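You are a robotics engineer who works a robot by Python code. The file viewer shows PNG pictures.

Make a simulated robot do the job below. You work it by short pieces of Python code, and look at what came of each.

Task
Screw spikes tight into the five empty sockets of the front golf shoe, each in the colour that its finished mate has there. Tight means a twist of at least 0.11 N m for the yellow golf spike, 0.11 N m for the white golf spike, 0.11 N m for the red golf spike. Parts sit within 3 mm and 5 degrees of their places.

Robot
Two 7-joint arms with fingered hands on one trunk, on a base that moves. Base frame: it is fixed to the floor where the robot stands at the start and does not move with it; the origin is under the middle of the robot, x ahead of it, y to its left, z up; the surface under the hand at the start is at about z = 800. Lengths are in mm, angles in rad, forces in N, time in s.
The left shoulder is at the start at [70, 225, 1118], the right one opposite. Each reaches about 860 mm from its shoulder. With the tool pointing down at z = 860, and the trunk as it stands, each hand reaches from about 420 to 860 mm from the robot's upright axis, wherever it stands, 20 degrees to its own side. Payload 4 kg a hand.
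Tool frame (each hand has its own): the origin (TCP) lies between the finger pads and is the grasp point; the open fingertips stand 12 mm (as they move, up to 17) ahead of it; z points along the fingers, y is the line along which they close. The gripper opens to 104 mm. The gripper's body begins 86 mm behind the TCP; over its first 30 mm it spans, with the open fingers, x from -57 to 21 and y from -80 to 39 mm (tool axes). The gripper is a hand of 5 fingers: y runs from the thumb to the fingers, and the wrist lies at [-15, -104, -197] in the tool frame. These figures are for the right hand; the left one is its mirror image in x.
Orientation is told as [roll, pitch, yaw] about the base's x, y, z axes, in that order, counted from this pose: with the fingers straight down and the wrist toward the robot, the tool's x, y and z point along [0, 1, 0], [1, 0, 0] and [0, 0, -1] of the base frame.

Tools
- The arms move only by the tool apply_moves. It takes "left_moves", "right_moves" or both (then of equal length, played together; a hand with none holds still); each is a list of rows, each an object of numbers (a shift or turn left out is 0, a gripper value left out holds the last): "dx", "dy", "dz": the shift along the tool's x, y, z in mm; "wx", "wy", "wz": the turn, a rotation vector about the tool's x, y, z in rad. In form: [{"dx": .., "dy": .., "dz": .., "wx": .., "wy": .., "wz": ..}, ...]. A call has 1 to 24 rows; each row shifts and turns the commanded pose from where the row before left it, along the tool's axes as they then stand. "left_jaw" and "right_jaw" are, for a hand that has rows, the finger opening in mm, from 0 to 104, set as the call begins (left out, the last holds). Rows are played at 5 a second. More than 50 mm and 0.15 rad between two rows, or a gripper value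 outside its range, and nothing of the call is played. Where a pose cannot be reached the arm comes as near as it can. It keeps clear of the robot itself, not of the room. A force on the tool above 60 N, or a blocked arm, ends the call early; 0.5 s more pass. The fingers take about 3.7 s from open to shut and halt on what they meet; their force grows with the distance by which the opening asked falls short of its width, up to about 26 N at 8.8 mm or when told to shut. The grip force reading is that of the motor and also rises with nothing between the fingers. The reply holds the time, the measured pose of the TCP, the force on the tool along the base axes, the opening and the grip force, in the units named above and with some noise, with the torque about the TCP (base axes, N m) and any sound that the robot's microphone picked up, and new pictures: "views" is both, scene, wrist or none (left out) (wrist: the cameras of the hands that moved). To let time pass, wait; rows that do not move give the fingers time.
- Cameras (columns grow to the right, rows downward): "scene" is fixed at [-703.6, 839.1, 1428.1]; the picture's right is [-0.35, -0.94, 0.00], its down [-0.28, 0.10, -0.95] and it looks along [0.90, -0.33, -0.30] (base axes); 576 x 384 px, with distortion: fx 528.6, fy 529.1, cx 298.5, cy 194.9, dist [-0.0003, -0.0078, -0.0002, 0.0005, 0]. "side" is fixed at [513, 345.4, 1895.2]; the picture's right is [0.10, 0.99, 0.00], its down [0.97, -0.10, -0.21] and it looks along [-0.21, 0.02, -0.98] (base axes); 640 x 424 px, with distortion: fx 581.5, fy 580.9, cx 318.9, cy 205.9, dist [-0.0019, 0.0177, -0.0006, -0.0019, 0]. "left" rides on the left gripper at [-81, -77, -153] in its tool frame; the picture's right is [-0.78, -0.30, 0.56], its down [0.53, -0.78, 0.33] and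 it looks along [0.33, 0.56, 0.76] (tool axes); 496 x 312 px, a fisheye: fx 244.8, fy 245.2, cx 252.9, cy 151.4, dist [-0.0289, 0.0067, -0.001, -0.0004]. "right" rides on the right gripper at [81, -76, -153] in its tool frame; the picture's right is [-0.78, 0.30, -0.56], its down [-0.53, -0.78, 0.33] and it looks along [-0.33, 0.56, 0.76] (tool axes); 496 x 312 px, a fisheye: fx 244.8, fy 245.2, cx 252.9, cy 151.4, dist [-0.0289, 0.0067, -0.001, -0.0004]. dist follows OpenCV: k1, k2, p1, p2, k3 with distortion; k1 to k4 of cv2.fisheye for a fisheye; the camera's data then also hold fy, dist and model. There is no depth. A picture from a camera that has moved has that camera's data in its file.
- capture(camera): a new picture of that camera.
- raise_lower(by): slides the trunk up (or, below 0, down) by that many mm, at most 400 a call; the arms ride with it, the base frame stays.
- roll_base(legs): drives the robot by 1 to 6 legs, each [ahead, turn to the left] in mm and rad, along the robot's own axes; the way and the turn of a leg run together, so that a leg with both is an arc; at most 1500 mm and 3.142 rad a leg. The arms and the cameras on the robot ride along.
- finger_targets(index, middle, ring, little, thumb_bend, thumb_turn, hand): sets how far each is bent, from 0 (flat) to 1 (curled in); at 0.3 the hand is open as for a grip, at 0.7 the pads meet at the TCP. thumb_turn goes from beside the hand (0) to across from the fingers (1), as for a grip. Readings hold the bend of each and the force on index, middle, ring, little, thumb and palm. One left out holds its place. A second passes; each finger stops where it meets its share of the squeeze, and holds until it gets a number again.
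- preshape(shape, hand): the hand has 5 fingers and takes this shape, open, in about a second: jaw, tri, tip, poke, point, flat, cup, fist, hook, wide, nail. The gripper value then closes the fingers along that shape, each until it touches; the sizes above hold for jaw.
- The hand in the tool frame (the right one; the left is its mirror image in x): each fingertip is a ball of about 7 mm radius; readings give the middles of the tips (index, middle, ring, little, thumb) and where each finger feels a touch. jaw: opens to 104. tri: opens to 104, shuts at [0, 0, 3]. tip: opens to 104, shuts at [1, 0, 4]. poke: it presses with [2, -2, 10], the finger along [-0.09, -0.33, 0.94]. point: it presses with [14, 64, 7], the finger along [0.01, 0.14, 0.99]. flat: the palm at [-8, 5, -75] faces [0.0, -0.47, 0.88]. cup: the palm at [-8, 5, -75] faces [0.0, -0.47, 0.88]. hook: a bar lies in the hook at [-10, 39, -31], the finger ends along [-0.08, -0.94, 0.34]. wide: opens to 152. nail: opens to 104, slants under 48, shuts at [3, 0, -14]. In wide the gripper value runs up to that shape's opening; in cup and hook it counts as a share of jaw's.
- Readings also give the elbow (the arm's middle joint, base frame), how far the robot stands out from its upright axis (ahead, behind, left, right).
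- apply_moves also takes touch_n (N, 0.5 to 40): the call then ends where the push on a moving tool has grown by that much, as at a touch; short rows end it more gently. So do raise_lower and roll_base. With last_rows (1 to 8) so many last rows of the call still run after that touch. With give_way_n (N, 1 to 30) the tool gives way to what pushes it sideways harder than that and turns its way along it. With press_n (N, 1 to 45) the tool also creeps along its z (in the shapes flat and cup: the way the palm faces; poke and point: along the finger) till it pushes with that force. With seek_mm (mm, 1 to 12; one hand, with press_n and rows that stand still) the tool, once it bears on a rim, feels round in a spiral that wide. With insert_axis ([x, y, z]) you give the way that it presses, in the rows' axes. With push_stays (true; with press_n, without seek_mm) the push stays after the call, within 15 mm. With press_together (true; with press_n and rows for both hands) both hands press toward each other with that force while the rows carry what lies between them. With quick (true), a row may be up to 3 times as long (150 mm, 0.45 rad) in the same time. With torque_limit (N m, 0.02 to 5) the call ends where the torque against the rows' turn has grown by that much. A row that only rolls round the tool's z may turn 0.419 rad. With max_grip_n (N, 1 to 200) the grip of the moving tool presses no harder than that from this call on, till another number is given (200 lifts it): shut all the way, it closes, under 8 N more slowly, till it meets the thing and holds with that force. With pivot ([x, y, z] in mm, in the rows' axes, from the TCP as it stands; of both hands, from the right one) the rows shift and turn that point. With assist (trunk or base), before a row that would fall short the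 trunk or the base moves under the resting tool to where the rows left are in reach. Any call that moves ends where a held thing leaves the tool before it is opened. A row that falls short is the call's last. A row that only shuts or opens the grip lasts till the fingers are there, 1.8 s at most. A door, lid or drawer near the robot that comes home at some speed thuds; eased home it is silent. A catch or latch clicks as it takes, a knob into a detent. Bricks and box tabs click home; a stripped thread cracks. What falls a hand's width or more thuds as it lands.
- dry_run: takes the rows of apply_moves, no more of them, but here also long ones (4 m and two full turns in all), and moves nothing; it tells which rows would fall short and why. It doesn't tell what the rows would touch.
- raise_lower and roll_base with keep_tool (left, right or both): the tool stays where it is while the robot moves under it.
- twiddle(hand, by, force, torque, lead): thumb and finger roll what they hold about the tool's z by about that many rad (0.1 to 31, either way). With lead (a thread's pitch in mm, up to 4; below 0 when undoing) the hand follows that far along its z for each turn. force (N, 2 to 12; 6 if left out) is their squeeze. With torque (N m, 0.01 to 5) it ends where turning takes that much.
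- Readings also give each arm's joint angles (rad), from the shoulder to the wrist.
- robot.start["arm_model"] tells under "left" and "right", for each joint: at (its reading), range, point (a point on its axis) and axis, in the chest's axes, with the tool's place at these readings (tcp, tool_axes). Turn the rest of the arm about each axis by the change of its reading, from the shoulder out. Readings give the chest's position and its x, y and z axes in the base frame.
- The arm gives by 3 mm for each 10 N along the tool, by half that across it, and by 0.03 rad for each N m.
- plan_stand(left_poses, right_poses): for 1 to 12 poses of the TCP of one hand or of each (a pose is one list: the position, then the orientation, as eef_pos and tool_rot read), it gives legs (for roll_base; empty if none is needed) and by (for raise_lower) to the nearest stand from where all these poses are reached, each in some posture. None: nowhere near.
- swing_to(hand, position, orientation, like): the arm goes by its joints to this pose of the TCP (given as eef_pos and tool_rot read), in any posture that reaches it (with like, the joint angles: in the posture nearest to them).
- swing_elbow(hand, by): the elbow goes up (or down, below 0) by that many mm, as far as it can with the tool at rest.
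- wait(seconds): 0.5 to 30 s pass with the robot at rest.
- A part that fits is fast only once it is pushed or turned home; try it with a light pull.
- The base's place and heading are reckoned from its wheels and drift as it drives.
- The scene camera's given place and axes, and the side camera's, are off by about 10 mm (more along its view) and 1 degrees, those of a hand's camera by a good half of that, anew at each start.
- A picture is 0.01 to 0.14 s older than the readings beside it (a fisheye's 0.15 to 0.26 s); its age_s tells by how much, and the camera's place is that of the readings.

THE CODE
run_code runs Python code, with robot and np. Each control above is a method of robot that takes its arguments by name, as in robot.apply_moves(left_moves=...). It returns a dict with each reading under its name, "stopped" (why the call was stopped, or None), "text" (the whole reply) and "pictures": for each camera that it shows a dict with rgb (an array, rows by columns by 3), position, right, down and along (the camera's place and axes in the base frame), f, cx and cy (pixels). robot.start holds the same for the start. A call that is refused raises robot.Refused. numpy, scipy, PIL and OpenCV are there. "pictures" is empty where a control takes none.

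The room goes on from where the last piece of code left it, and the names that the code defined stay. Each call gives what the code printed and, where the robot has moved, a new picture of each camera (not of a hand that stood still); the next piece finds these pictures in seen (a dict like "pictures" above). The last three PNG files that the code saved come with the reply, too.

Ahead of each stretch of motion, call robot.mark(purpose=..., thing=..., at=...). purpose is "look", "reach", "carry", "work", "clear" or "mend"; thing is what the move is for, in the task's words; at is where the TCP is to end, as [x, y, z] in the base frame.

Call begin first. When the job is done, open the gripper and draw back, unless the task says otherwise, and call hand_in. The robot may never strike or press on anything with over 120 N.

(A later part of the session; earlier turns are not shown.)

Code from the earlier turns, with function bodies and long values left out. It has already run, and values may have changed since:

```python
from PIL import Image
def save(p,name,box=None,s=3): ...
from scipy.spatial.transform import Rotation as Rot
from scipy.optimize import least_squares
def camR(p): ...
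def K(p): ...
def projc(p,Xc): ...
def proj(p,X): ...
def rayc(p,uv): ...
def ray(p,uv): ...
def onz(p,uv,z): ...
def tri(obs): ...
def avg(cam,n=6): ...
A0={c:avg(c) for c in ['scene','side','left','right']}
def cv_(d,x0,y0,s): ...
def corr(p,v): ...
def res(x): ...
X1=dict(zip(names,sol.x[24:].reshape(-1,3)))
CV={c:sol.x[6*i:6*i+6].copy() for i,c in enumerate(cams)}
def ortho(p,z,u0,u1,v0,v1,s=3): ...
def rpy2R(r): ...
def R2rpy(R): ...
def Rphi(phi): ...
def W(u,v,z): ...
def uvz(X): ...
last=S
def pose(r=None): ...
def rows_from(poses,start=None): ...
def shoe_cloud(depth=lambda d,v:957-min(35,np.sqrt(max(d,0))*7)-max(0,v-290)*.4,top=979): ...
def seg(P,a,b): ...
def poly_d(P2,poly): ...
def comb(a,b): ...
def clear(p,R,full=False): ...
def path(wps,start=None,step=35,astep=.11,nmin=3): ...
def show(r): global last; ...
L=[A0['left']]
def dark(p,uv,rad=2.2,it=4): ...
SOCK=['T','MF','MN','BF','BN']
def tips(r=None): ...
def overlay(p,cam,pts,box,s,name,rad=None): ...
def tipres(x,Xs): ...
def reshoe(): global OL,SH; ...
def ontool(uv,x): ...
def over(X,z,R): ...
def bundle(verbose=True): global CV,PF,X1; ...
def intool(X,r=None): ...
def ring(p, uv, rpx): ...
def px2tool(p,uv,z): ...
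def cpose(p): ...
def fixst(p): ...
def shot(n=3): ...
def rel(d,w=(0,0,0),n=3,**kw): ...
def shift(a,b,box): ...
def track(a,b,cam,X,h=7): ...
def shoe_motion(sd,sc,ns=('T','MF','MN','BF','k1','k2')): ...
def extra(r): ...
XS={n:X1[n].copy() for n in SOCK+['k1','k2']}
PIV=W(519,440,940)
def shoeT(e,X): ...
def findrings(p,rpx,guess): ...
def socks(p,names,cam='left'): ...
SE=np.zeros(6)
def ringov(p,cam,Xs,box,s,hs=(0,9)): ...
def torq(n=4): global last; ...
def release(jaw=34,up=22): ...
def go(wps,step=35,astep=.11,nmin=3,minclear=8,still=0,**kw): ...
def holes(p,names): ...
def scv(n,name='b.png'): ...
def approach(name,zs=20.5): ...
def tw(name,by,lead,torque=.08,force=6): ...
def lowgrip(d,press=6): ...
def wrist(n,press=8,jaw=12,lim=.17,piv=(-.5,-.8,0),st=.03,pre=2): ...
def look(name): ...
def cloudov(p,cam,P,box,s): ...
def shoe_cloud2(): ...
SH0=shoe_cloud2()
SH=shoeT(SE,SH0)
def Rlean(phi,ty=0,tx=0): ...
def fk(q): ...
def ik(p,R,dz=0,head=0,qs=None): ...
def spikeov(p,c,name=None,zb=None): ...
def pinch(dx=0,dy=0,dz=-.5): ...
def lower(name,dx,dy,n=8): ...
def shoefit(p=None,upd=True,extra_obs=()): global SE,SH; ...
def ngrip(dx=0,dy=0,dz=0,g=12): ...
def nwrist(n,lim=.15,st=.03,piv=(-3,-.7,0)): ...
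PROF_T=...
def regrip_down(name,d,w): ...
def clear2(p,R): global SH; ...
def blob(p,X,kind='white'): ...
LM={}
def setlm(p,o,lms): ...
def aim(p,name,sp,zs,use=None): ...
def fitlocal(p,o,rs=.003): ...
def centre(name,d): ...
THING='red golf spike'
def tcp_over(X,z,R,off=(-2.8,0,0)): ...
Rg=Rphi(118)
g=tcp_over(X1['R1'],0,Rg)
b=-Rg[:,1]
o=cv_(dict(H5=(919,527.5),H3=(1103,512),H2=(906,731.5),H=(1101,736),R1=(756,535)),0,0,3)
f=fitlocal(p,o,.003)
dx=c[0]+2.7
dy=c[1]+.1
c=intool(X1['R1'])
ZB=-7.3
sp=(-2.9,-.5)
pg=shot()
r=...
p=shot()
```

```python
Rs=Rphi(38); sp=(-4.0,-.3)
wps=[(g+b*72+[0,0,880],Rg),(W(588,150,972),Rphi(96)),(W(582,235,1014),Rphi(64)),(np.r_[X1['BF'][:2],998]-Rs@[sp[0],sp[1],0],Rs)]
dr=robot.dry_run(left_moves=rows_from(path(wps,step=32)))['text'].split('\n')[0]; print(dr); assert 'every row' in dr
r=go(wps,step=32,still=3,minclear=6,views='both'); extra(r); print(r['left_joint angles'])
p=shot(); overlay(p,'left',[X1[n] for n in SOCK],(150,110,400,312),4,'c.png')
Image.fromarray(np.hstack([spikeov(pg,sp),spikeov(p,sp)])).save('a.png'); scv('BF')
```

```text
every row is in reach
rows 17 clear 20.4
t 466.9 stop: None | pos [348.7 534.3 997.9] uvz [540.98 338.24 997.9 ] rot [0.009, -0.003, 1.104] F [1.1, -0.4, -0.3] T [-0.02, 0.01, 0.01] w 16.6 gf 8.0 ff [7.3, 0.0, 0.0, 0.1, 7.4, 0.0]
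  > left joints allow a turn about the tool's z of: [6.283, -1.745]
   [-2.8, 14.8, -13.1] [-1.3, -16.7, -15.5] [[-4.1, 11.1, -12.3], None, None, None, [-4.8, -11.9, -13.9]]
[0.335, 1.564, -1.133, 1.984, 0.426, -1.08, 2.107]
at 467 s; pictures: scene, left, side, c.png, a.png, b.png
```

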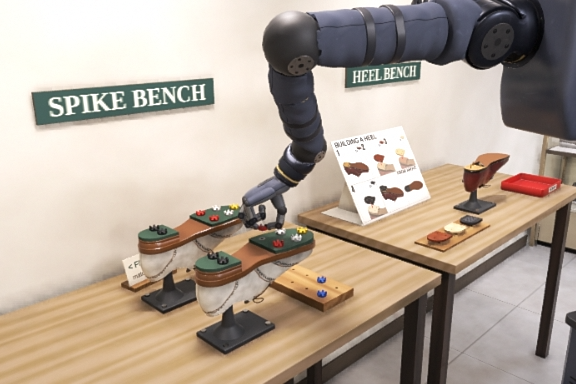

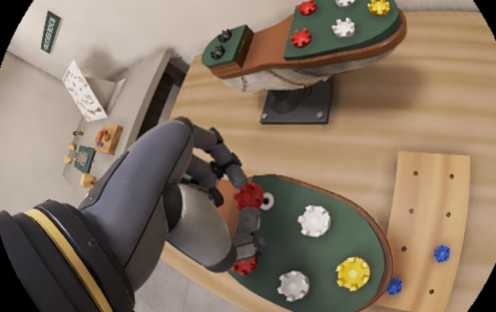

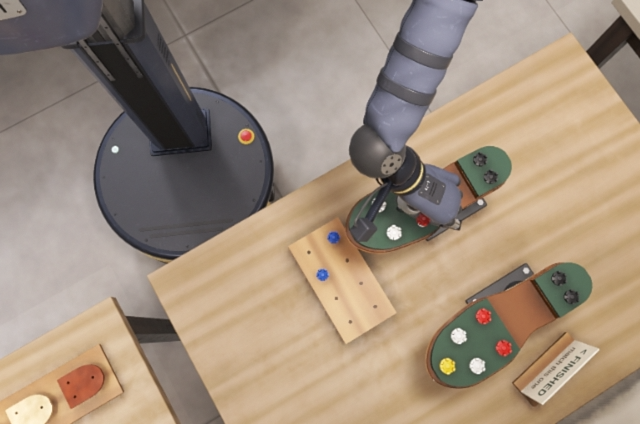

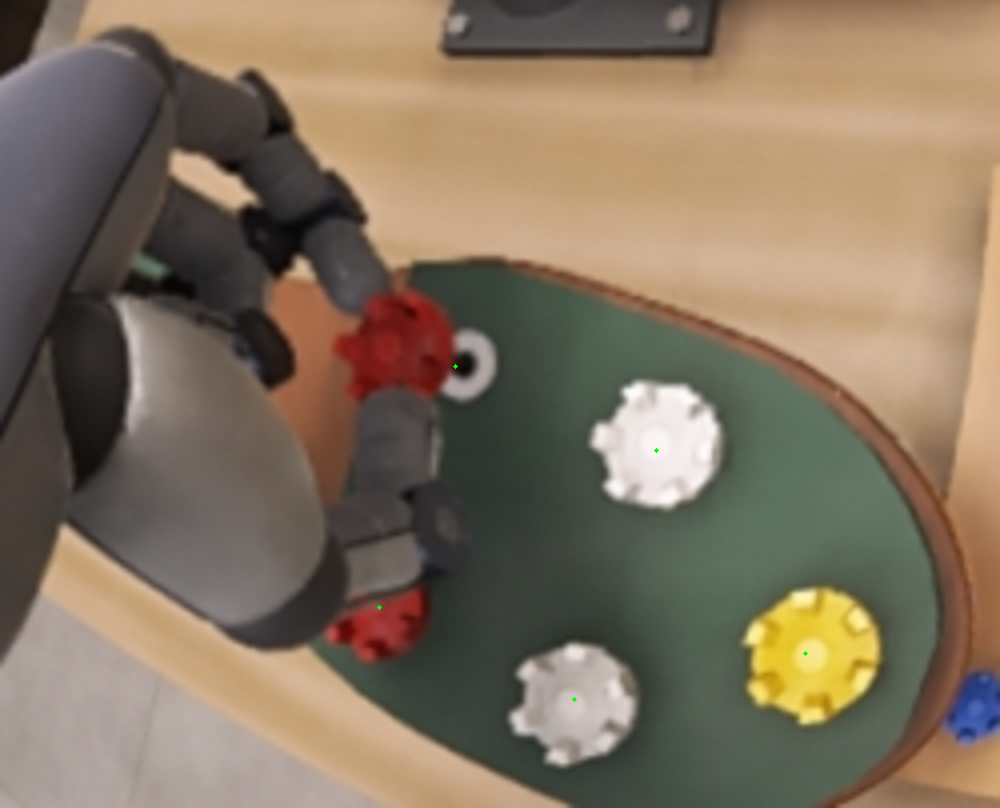

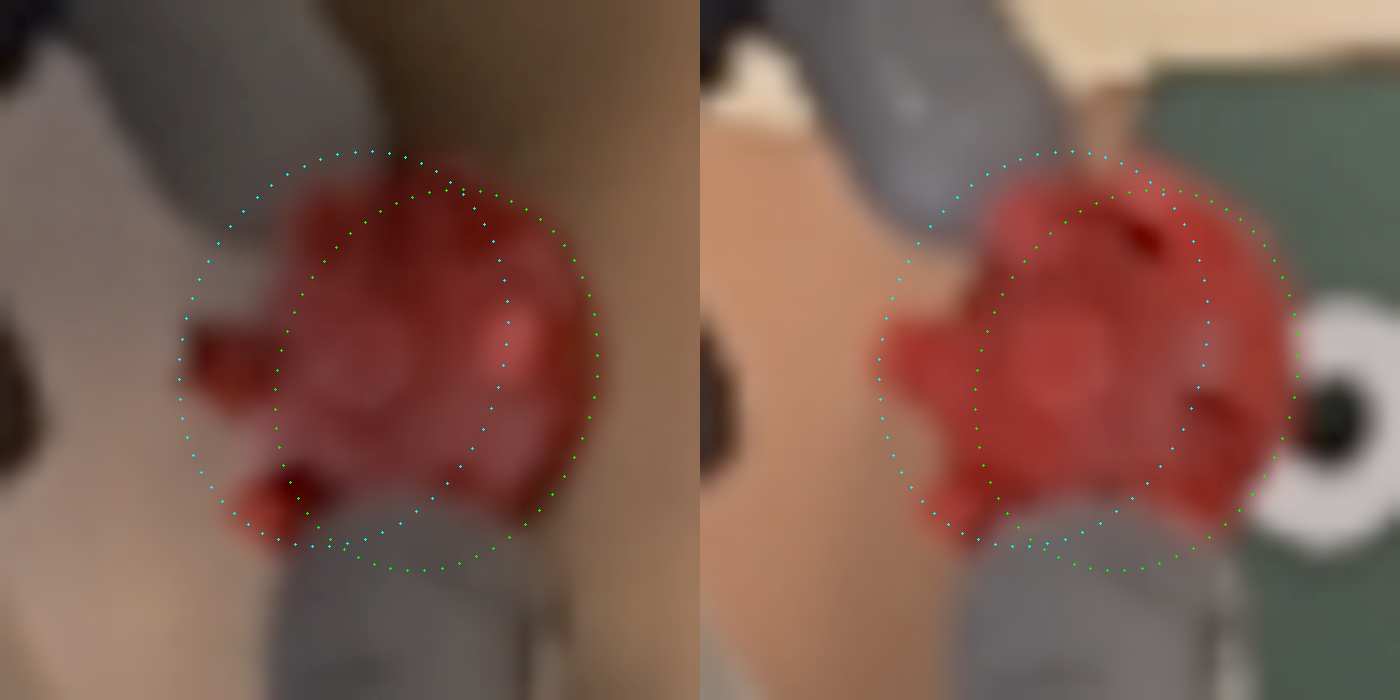

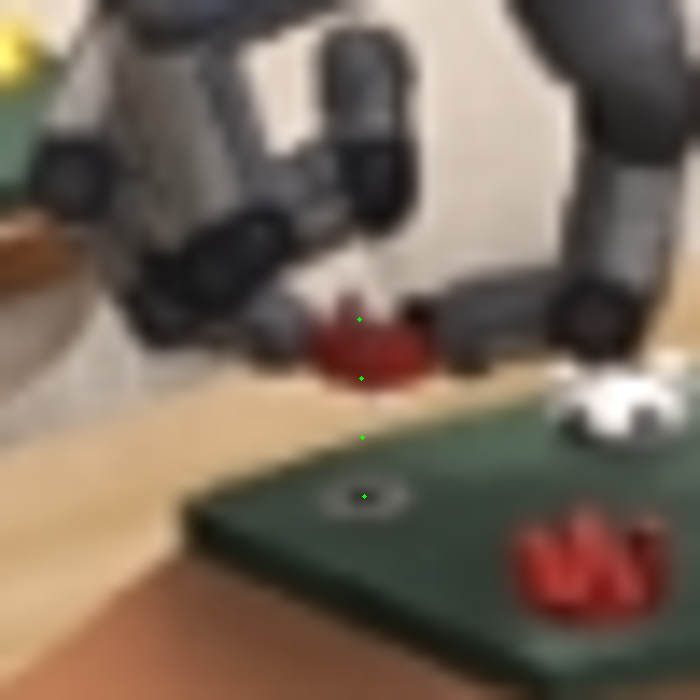

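```python
p=L[-1]; o={'BF':np.array([265.4,200.6])}
for n in ('MF','MN','T'): X1['n'+n]=X1[n]+[0,0,4.5]; o['n'+n]=blob(p,X1['n'+n])
f=setlm(p,o,{'MF':'white','MN':'white','T':'white'}); print('direct',f(X1['BF']),intool(X1['BF']))
for n in LM: XS[n]=Rot.from_rotvec(-SE[3:]).apply(X1[n]-PIV-SE[:3])+PIV
sp=(-4.0,-.6)
d,w=approach('BF',ZB+8.4); spikeov(L[-1],sp,'a.png'); scv('BF')
```

```text
local e [ 1.5  -1.66  0.09] [-0.13  0.08  1.28] cost 1.1 ['BF', 'nMF', 'nMN', 'nT']
MF [314.25 220.75] [-0.08  0.21  0.  ]
MN [293.26 285.3 ] [ 0.07 -0.09 -0.  ]
T [352.7  273.09] [-0.09 -0.03  0.  ]
direct [-4.4   1.13 14.47] [-3.12  1.22 15.17]
local e [ 1.53 -1.65  0.05] [ 0.04 -0.04  0.59] cost 0.7 ['bMF', 'bMN', 'bT']
socket in tool [-4.43  1.16 14.51] tilt mrad [ 0.19 -7.6   0.  ] move [-0.42  1.76 13.44]
t 468.2 stop: None | pos [349.9 535.2 985.4] uvz [542.45 338.55 985.4 ] rot [-0.001, -0.002, 1.102] F [-0.2, -0.2, 0.1] T [-0.01, -0.04, 0.04] w 16.6 gf 7.7 ff [7.3, 0.0, 0.0, 0.0, 7.3, 0.0]
local e [0.97 0.03 0.54] [-0.23 -0.24 -0.04] cost 0.8 ['bMF', 'bMN', 'bT']
socket in tool [-3.16 -1.44  1.4 ] tilt mrad [ 3.56  1.98 -0.  ] move [ 0.84 -0.84  0.29]
at 468 s; pictures: scene, left, side, a.png, b.png
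```

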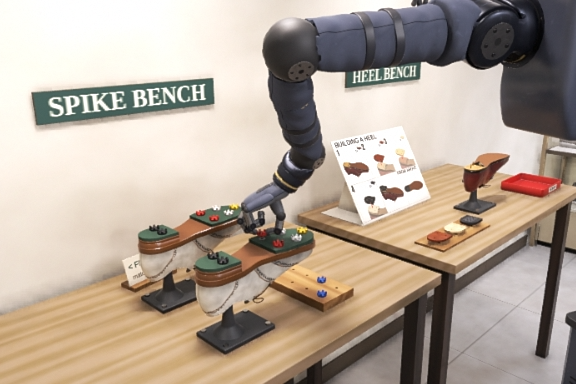

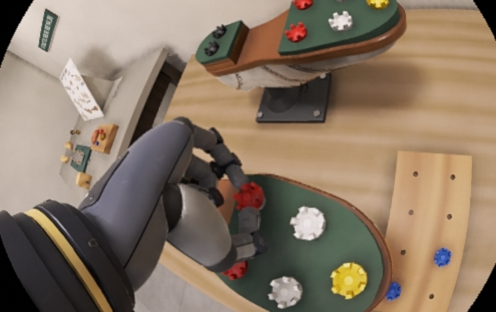

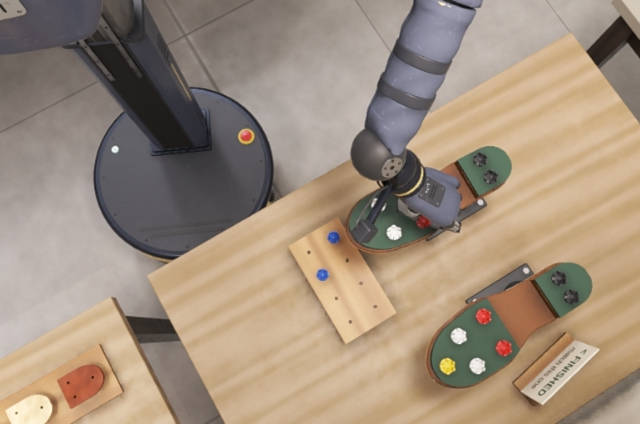

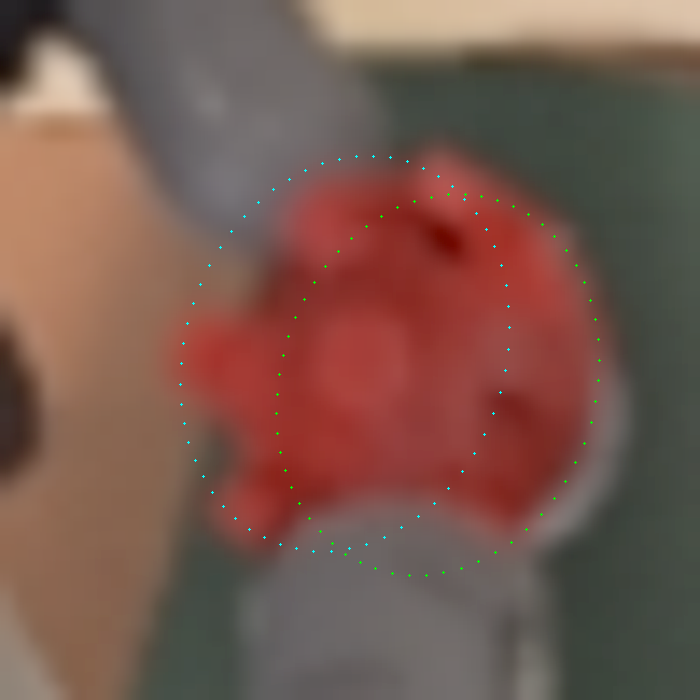

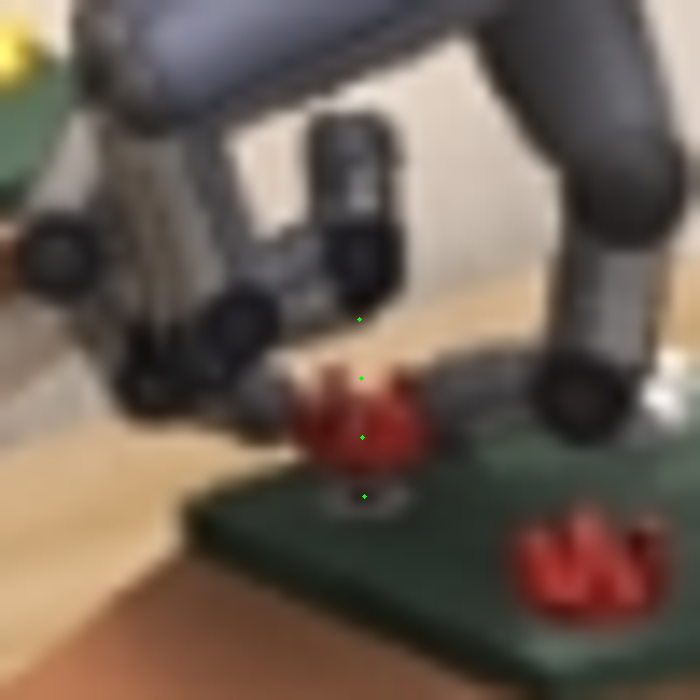

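```python
d,w=lower('BF',.75,-.65,10); Image.fromarray(np.hstack([spikeov(L[-2],sp),spikeov(L[-1],sp)])).save('a.png'); scv('BF')
```

```text
t 470.8 stop: stopped in row 10 (left hand): the force on the tool changed by as much as was asked; the commanded pose now lies on the row's line, as far along as the tool got | pos [349.  537.2 979. ] uvz [542.48 340.74 979.  ] rot [-0.001, -0.002, 1.102] F [-0.6, 0.3, 0.5] T [-0.03, 0.0, -0.01] w 16.8 gf 8.0 ff [8.1, 0.1, 0.0, 0.0, 8.7, 0.0]
  > left joints allow a turn about the tool's z of: [1.047, -1.745]
  > stopped in row 10 (left hand): the force on the tool changed by as much as was asked; the commanded pose now lies on the row's line, as far along as the tool got
   [-3.4, 14.8, -13.7] [-1.3, -16.7, -15.5] [[-4.2, 11.1, -11.7], None, None, None, [-4.2, -12.1, -13.3]]
local e [-0.09 -0.26 -0.03] [ 0.15 -0.6   1.68] cost 1.5 ['bMF', 'bMN', 'bT']
socket in tool [-4.41 -1.16 -5.3 ] tilt mrad [ 1.52  1.19 -0.  ] move [-0.4  -0.57  2.  ]
at 471 s; pictures: scene, left, side, a.png, b.png
```

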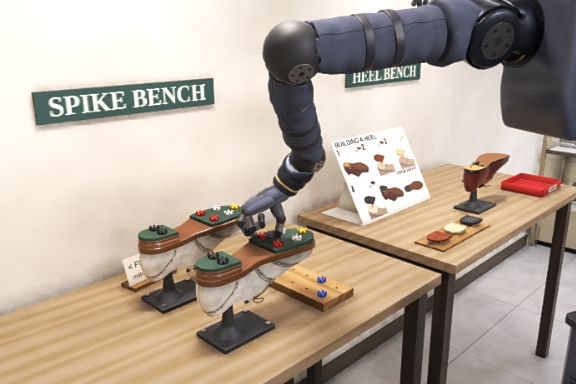

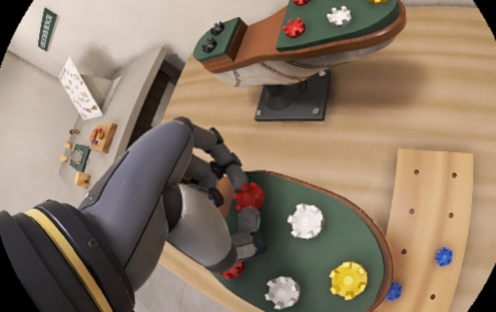

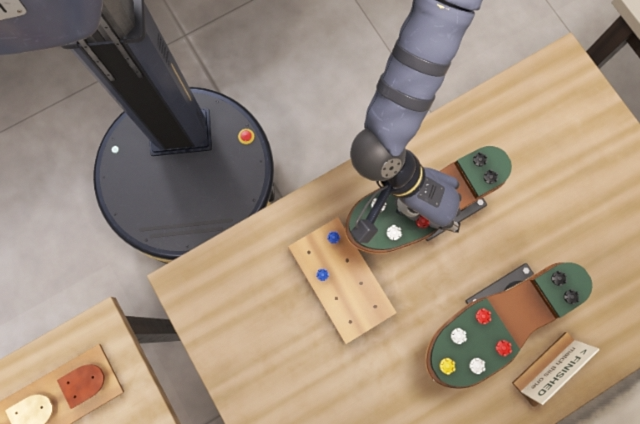

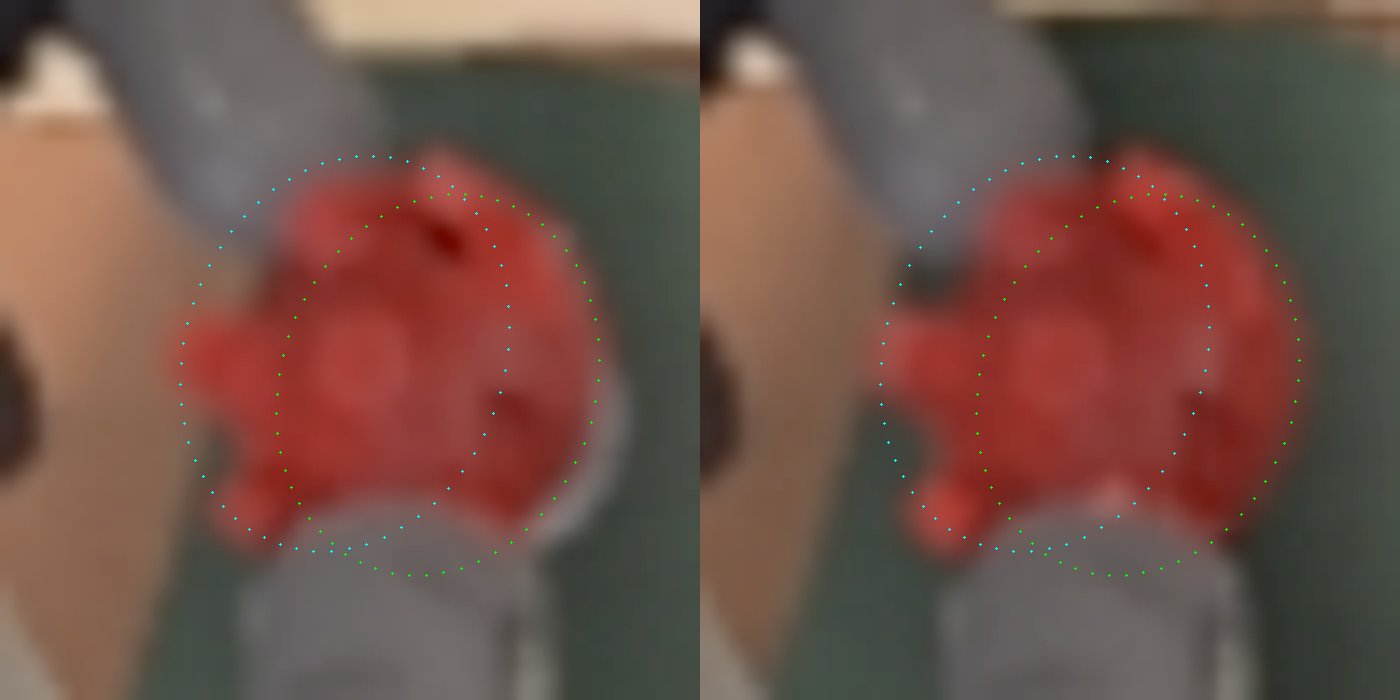

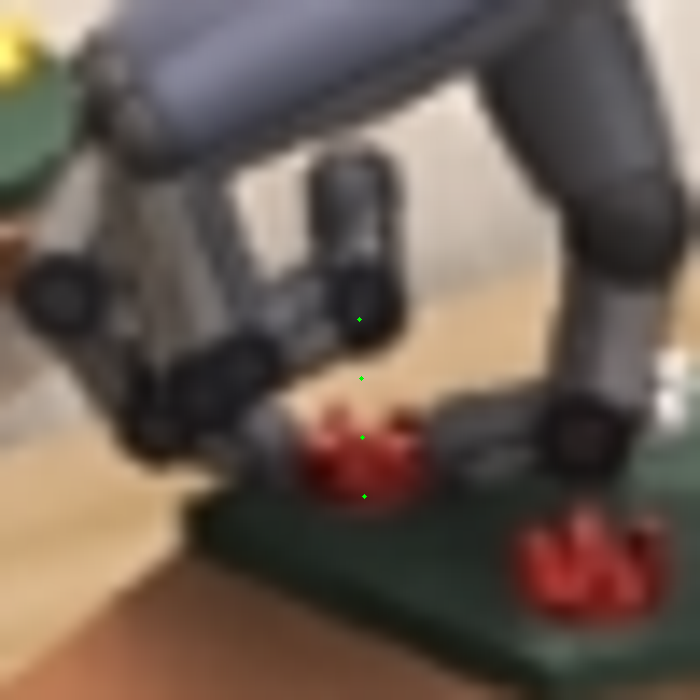

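```python
robot.mark(purpose='work',thing=THING,at=[float(x) for x in np.round(X1['BF']+[0,0,-4])])
def shoefit(p=None,upd=True):
    global SE,SH
    sd=avg('side',3); sc=avg('scene',3); obs=[]
    for n in('k1','k2'):
        for cam,a,b_ in(('side',A0['side'],sd),('scene',A0['scene'],sc)):
            try:
                uv,s,cc=track(a,b_,cam,XS[n],9)
                if cc>.9: obs.append((corr(b_,CV[cam]),n,uv+s,.2))
            except Exception: pass
    ol={} if p is None else {n:blob(p,X1[n],k) for n,k in LM.items()}
    def res(x):
        out=[(proj(q,shoeT(x[:6],XS[n]))[0]-uv)/s for q,n,uv,s in obs]
        if ol:
            t0=pose(p['st'])[0]; q=corr(p,CV['left'])
            out+=[(proj(q,Rot.from_rotvec(x[9:]).apply(shoeT(x[:6],XS[n])-t0)+t0+x[6:9])[0]-uv)/.2 for n,uv in ol.items()]
        return np.concatenate(out+[(x[:3]-SE[:3]*[1,1,0])/[3,3,.1],(x[3:6]-SE[3:]*[0,0,1])/[.0005,.0005,.02],x[6:9]/1.2,x[9:]/.002])
    s=least_squares(res,np.r_[SE,np.zeros(6)],x_scale='jac'); e=s.x[:6]
    print('shoe duvz',uvz(e[:3]),'rot uvz deg',np.degrees(uvz(e[3:])),'cost',round(s.cost,1),[o[1] for o in obs],list(ol))
    if upd:
        SE=e
        for n in XS: X1[n]=shoeT(e,XS[n])
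        SH=shoeT(e,SH0)
    return sd,sc
d=tw('BF',3.2,1.0)
```

```text
t 485.4 stop: None | pos [349.3 537.  978.9] uvz [542.66 340.43 978.9 ] rot [-0.001, -0.002, 1.102] F [-0.3, 0.0, -0.8] T [0.0, 0.0, -0.04] w 25.3 gf 0.0 ff [0.1, 0.0, 0.0, 0.0, 0.0, 0.0]
  > fingers rolled: 3.159
  > strokes: 7
   [-4.1, 19.9, -13.6] [-0.4, -20.7, -15.7] None
shoe duvz [0.21 1.4  0.  ] rot uvz deg [-0.   -0.   -2.82] cost 2.1 ['k1', 'k1', 'k2', 'k2'] ['bMF', 'bMN', 'bT']
local e [-0.35 -0.58 -0.04] [-0.02 -0.8   0.59] cost 1.7 ['bMF', 'bMN', 'bT']
socket in tool [-4.13 -1.08 -5.32] tilt mrad [ 1.79  0.45 -0.  ] move [-4.13 -1.08 -5.32]
at 485 s; pictures: scene, left, side, a.png, b.png
```

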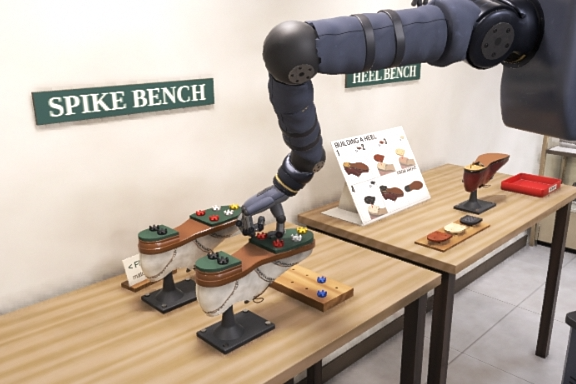

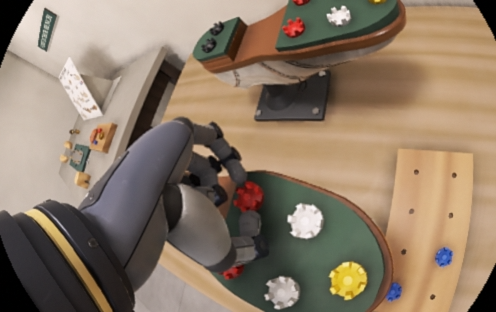

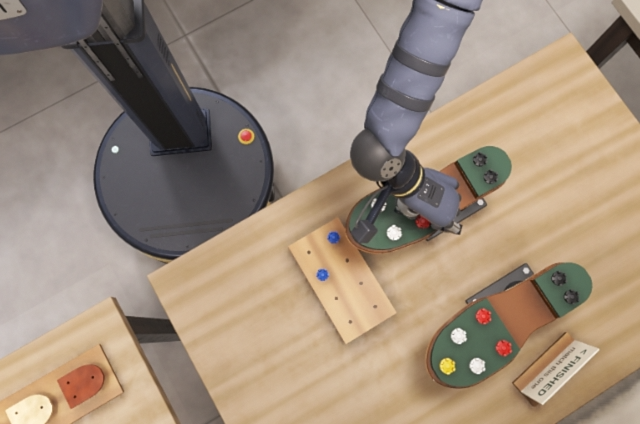

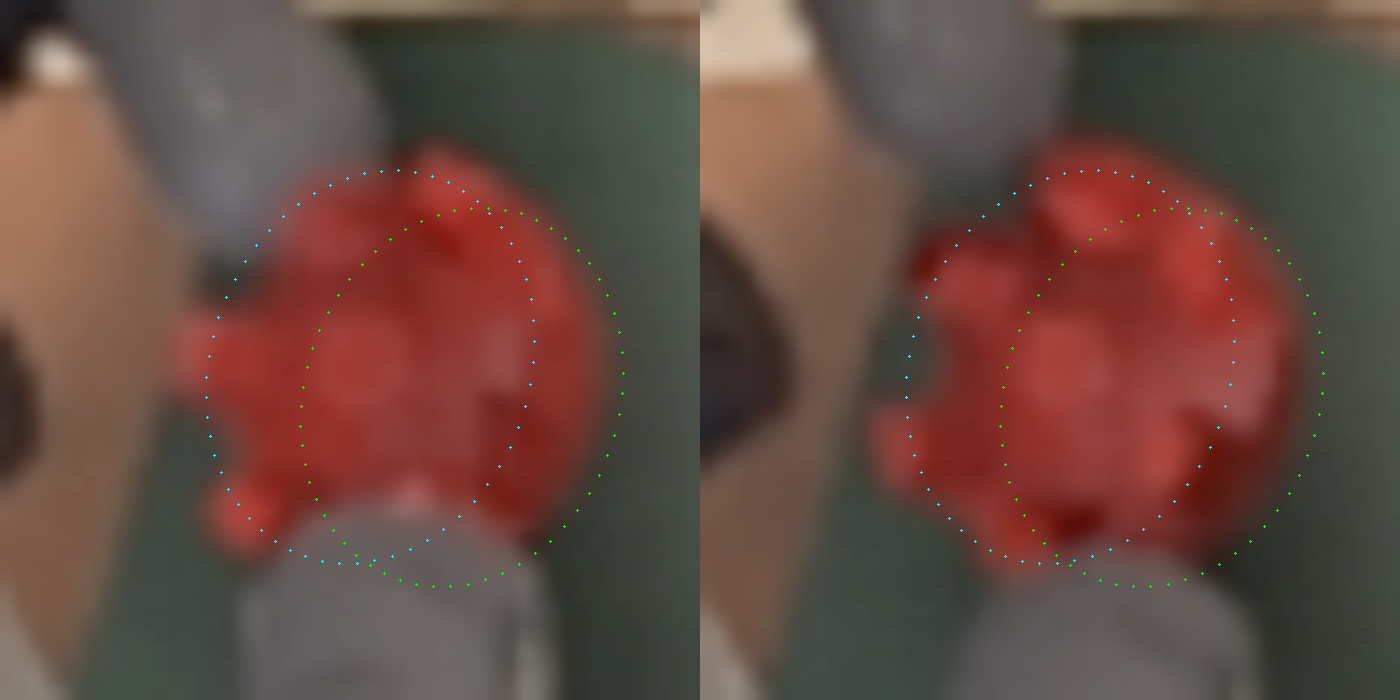

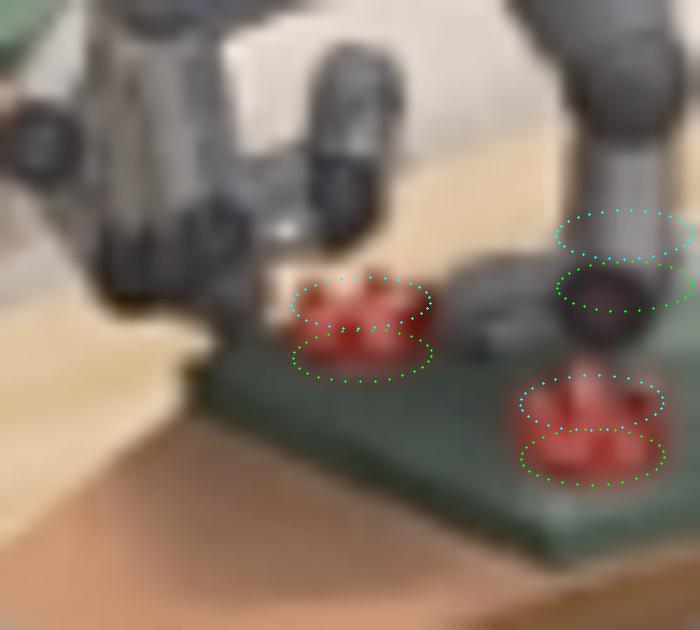

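```python
robot.mark(purpose='reach',thing=THING,at=[float(x) for x in np.round(X1['BF']+[0,0,13])])
r=show(robot.apply_moves(left_moves=[dict(dz=-1),dict(dx=-1,dz=-6),dict(dx=-1,dz=-13),dict(dx=-1.7,dz=-9)],left_jaw=31)); extra(r)
r=show(robot.preshape(shape='tip',hand='left')); PROF=PROF_T; ZB=12.1
p=shot(); d,w=aim(p,'BF',(-.4,-.8),12.9)
d,w=regrip_down('BF',d*[.8,.8,1],w*.5)
```

```text
t 486.6 stop: None | pos [ 352.3  533.4 1009.1] uvz [ 543.87  335.91 1009.1 ] rot [-0.002, -0.003, 1.099] F [0.0, 0.2, 0.6] T [-0.01, 0.03, 0.02] w 31.3 gf 0.1 ff [0.0, 0.0, 0.0, 0.1, 0.0, 0.0]
  > left joints allow a turn about the tool's z of: [6.283, -1.745]
   [-1.8, 22.3, -13.7] [-2.2, -24.0, -15.6] None
t 487.6 stop: None | pos [ 352.6  533.7 1008.6] uvz [ 544.27  336.05 1008.6 ] rot [-0.001, -0.002, 1.104] F [0.0, -0.3, 0.2] T [-0.03, 0.01, 0.0] w 90.8 gf 0.2 ff [0.0, 0.1, 0.0, 0.0, 0.0, 0.0]
local e [ 0.08 -1.32  0.45] [-0.31 -0.07  1.23] cost 2.6 ['bMF', 'bMN', 'bT']
socket in tool [-0.87 -0.28 24.62] tilt mrad [ 1.52  0.99 -0.  ] move [-0.48  0.54 11.72]
t 492.1 stop: None | pos [352.2 535.2 996. ] uvz [544.54 337.58 996.  ] rot [-0.001, -0.002, 1.104] F [0.9, 0.1, 0.1] T [-0.01, -0.02, 0.0] w 29.1 gf 0.0 ff [0.0, 0.1, 0.0, 0.0, 0.0, 0.1]
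  > left joints allow a turn about the tool's z of: [6.283, -1.745]
   [0.2, 21.5, 3.7] [0.8, -21.4, 3.0] None
local e [ 0.52 -2.16  0.16] [-0.49  0.23 -1.2 ] cost 1.9 ['bMF', 'bMN', 'bT']
socket in tool [-1.   -1.8  11.86] tilt mrad [ 2.25  2.16 -0.  ] move [-0.53 -0.98 -0.74]
at 492 s; pictures: scene, left, side, a.png
```

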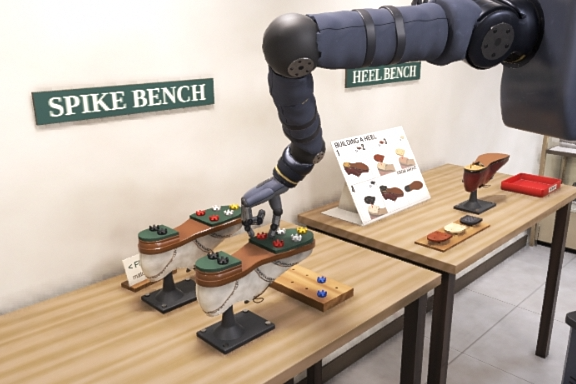

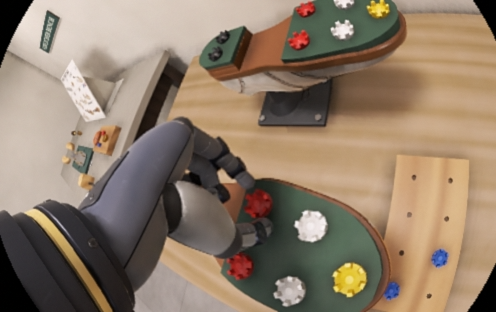

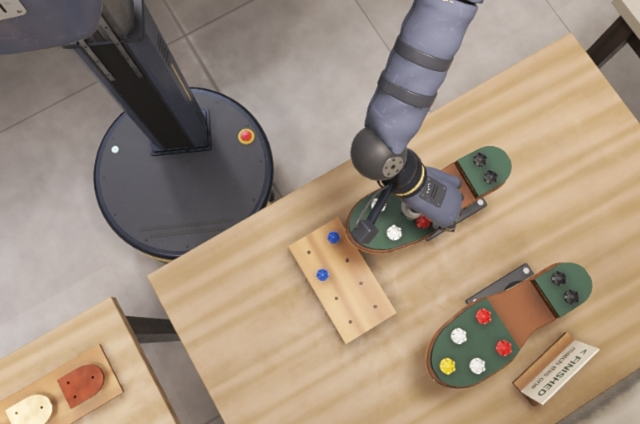

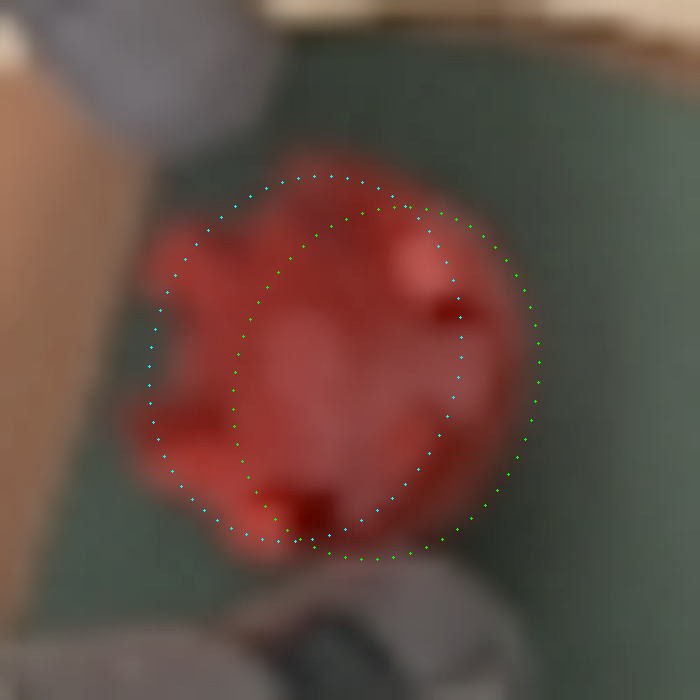

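```python
robot.mark(purpose='work',thing=THING,at=[float(x) for x in np.round(X1['BF']+[0,0,12])])
d=tw('BF',11,.2)
```

```text
t 530.6 stop: None | pos [352.4 535.1 997.6] uvz [544.68 337.41 997.6 ] rot [-0.001, -0.002, 1.104] F [-0.2, -0.6, 0.0] T [0.02, -0.01, 0.02] w 27.0 gf 0.0 ff [0.0, 0.0, 0.1, 0.0, 0.0, 0.0]
  > fingers rolled: 10.996
  > strokes: 18
   [-0.8, 19.5, 4.5] [0.8, -21.4, 3.0] None
shoe duvz [0.39 1.34 0.01] rot uvz deg [-0.  -0.  -2.6] cost 3.9 ['k1', 'k1', 'k2', 'k2'] ['bMF', 'bMN', 'bT']
local e [ 0.13 -1.5   0.77] [-0.44 -0.75  0.7 ] cost 4.3 ['bMF', 'bMN', 'bT']
socket in tool [-1.36 -1.3  13.33] tilt mrad [ 2.27  1.9  -0.  ] move [-1.36 -1.3  13.33]
at 531 s; pictures: scene, side, a.png, b.png
```

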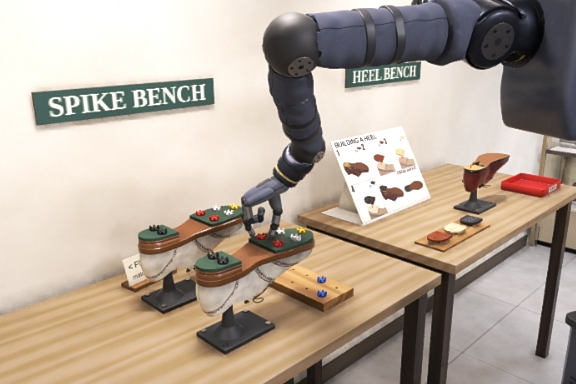

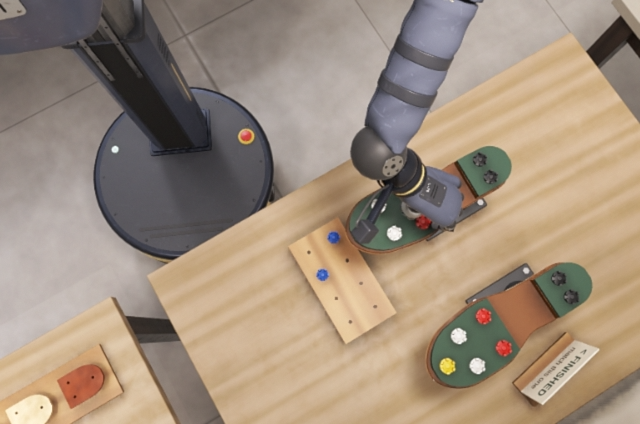

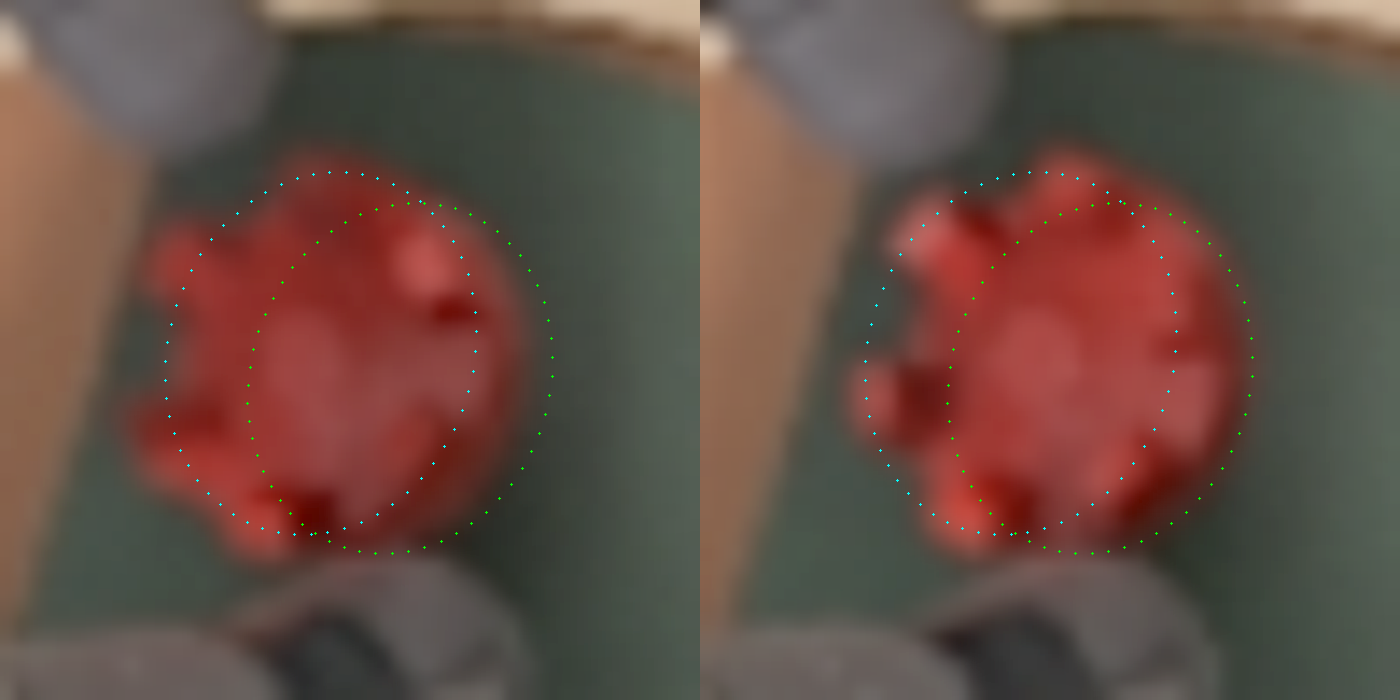

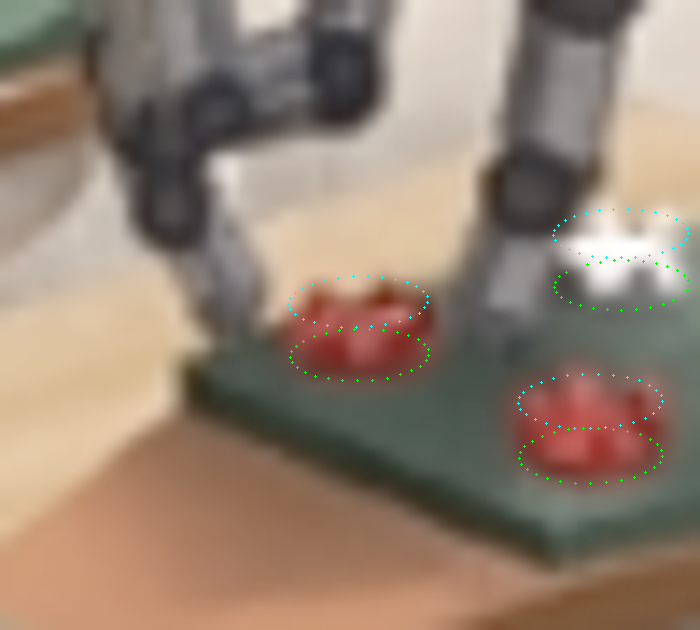

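```python
d=tw('BF',2.25,1.0)
```

```text
t 543.6 stop: None | pos [352.6 535.7 998.2] uvz [545.11 337.87 998.2 ] rot [-0.001, -0.002, 1.104] F [-0.5, -0.3, -0.2] T [0.01, 0.01, 0.0] w 28.5 gf 0.0 ff [0.0, 0.0, 0.0, 0.1, 0.0, 0.1]
  > fingers rolled: 2.234
  > strokes: 5
   [-1.0, 18.7, 4.4] [-0.4, -19.4, 2.5] None
shoe duvz [-0.2  -2.02 -0.01] rot uvz deg [-0.    0.   -2.24] cost 2.0 ['k1', 'k1', 'k2', 'k2'] ['bMF', 'bMN', 'bT']
local e [ 0.29 -0.6   0.95] [-0.58  0.16 -0.12] cost 1.5 ['bMF', 'bMN', 'bT']
socket in tool [-3.84 -3.55 14.24] tilt mrad [ 2.44  1.42 -0.  ] move [-3.84 -3.55 14.24]
at 544 s; pictures: scene, side, a.png, b.png
```

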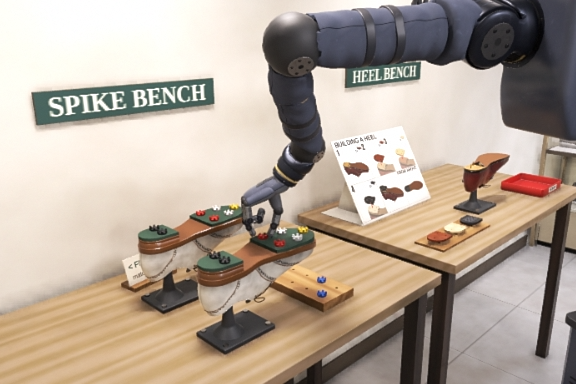

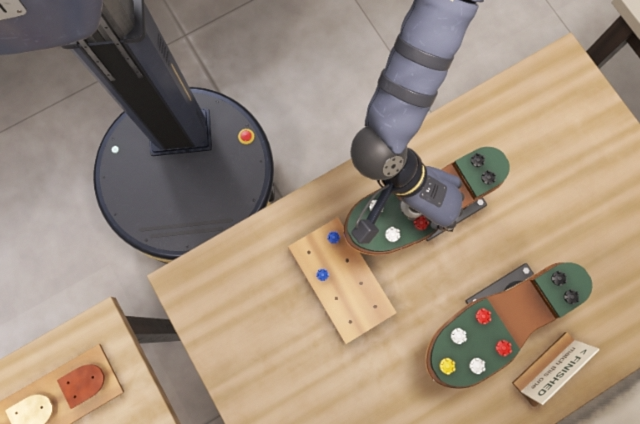

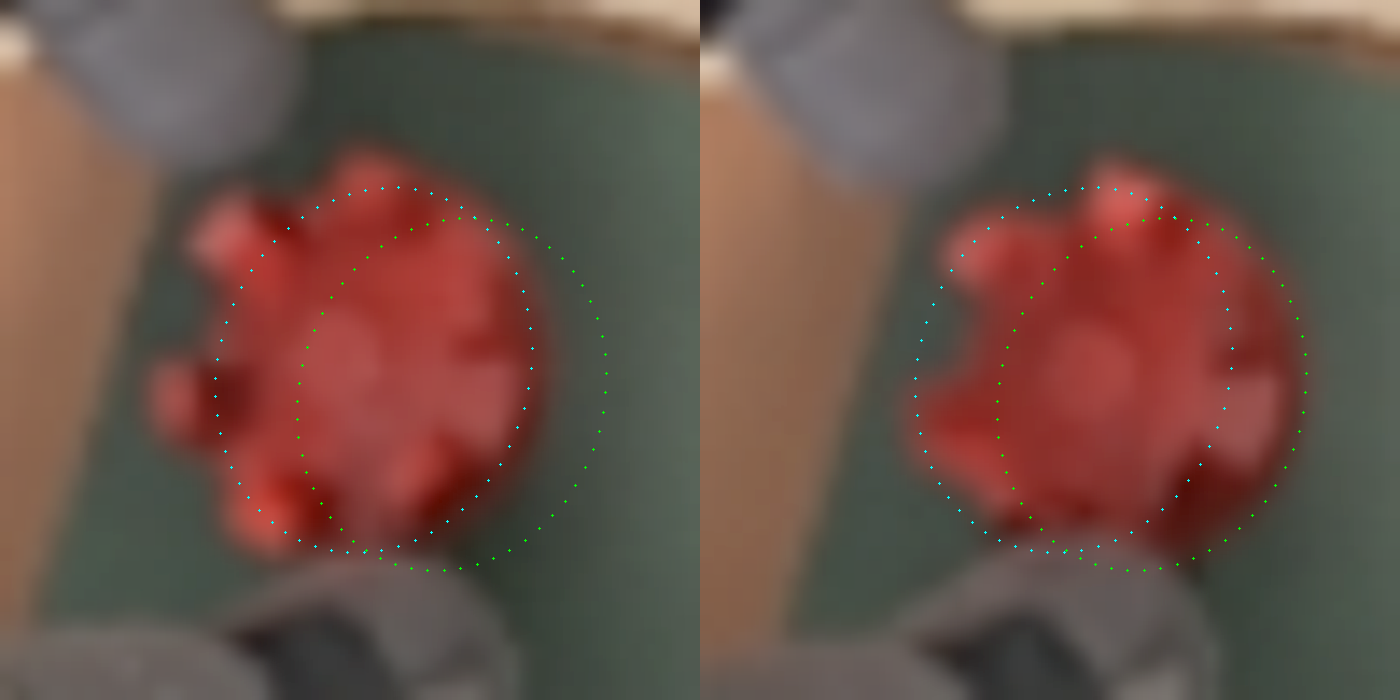

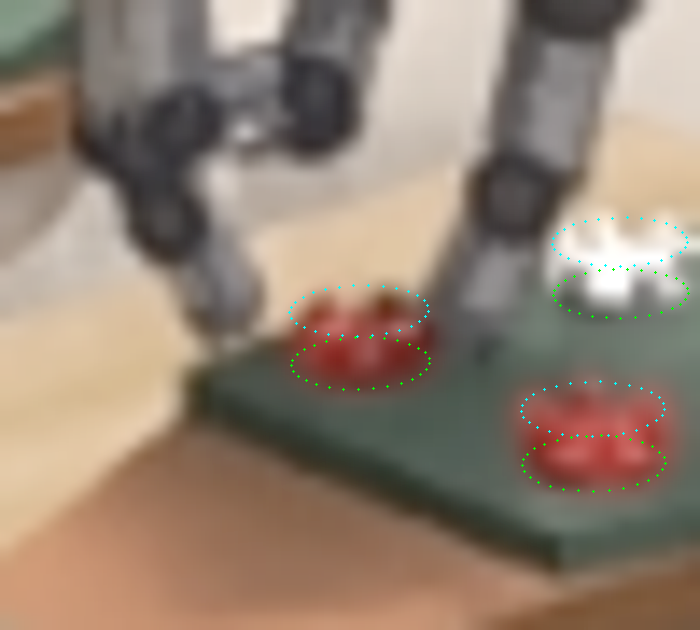

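```python
d=centre('BF',d*[.9,.85,1])
assert np.abs(d).max()<2.2
r=lowgrip((d[0]*.6,d[1]*.6,max(d[2],0)*.6+.3),press=6); p=shot()
assert r['left_gripper_width']>13
r=show(robot.apply_moves(left_moves=[{}]+[dict(wz=.03)]*10,left_jaw=12,max_grip_n=14,press_n=5,pivot=[-.5,-.7,0],torque_limit=.18)); extra(r)
o=torq(3); extra(last); p=shot(); Image.fromarray(np.hstack([spikeov(L[-2],(-.4,-.5)),spikeov(L[-1],(-.4,-.5))])).save('a.png')
```

```text
t 544.6 stop: None | pos [354.2 531.9 995.6] uvz [544.97 333.75 995.6 ] rot [-0.001, -0.003, 1.104] F [-0.3, -0.1, 0.0] T [0.0, 0.01, 0.0] w 27.4 gf 0.1 ff [0.0, 0.0, 0.0, 0.0, 0.0, 0.1]
local e [-0.59 -1.69  0.79] [-0.42 -0.46  0.49] cost 2.8 ['bMF', 'bMN', 'bT']
socket in tool [-0.99 -1.89 12.72] tilt mrad [ 3.57  0.86 -0.  ] move [-0.6  -1.05  0.22]
t 546.9 stop: None | pos [354.2 530.  994.5] uvz [544.17 332.02 994.5 ] rot [-0.003, -0.005, 1.103] F [-2.0, 0.3, 6.0] T [0.02, -0.01, 0.01] w 20.7 gf 11.1 ff [9.8, 0.0, 0.1, 0.1, 11.2, 0.0]
  > left joints allow a turn about the tool's z of: [6.283, -1.745]
   [0.2, 15.2, 2.6] [-0.1, -16.1, 2.6] [[-0.7, 11.7, 4.6], None, None, None, [0.4, -11.0, 4.2]]
t 550.4 stop: None | pos [353.5 532.9 995.6] uvz [544.75 334.95 995.6 ] rot [-0.002, -0.007, 0.803] F [-2.0, 2.2, 4.5] T [0.0, -0.01, 0.13] w 19.5 gf 13.4 ff [11.5, 0.0, 0.1, 0.0, 9.9, 0.0]
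  > left joints allow a turn about the tool's z of: [6.283, -2.094]
   [0.2, 15.2, 2.6] [0.5, -15.5, 3.3] [[-1.6, 11.3, 4.4], None, None, None, [-0.7, -10.6, 4.0]]
[[ 0.05  0.01  0.08 -2.3   1.2   5.3  13.2  12.2 ]
 [-0.01  0.02  0.1  -2.8   1.4   6.1  13.2  12.3 ]
 [ 0.01  0.04  0.08 -3.2   1.3   4.6  13.2  12.4 ]]
mean Tz 0.087
   [0.2, 15.2, 2.6] [0.5, -15.5, 3.3] [[-2.5, 11.7, 3.9], None, None, None, [-1.3, -10.8, 3.9]]
at 552 s; pictures: scene, left, side, a.png
```

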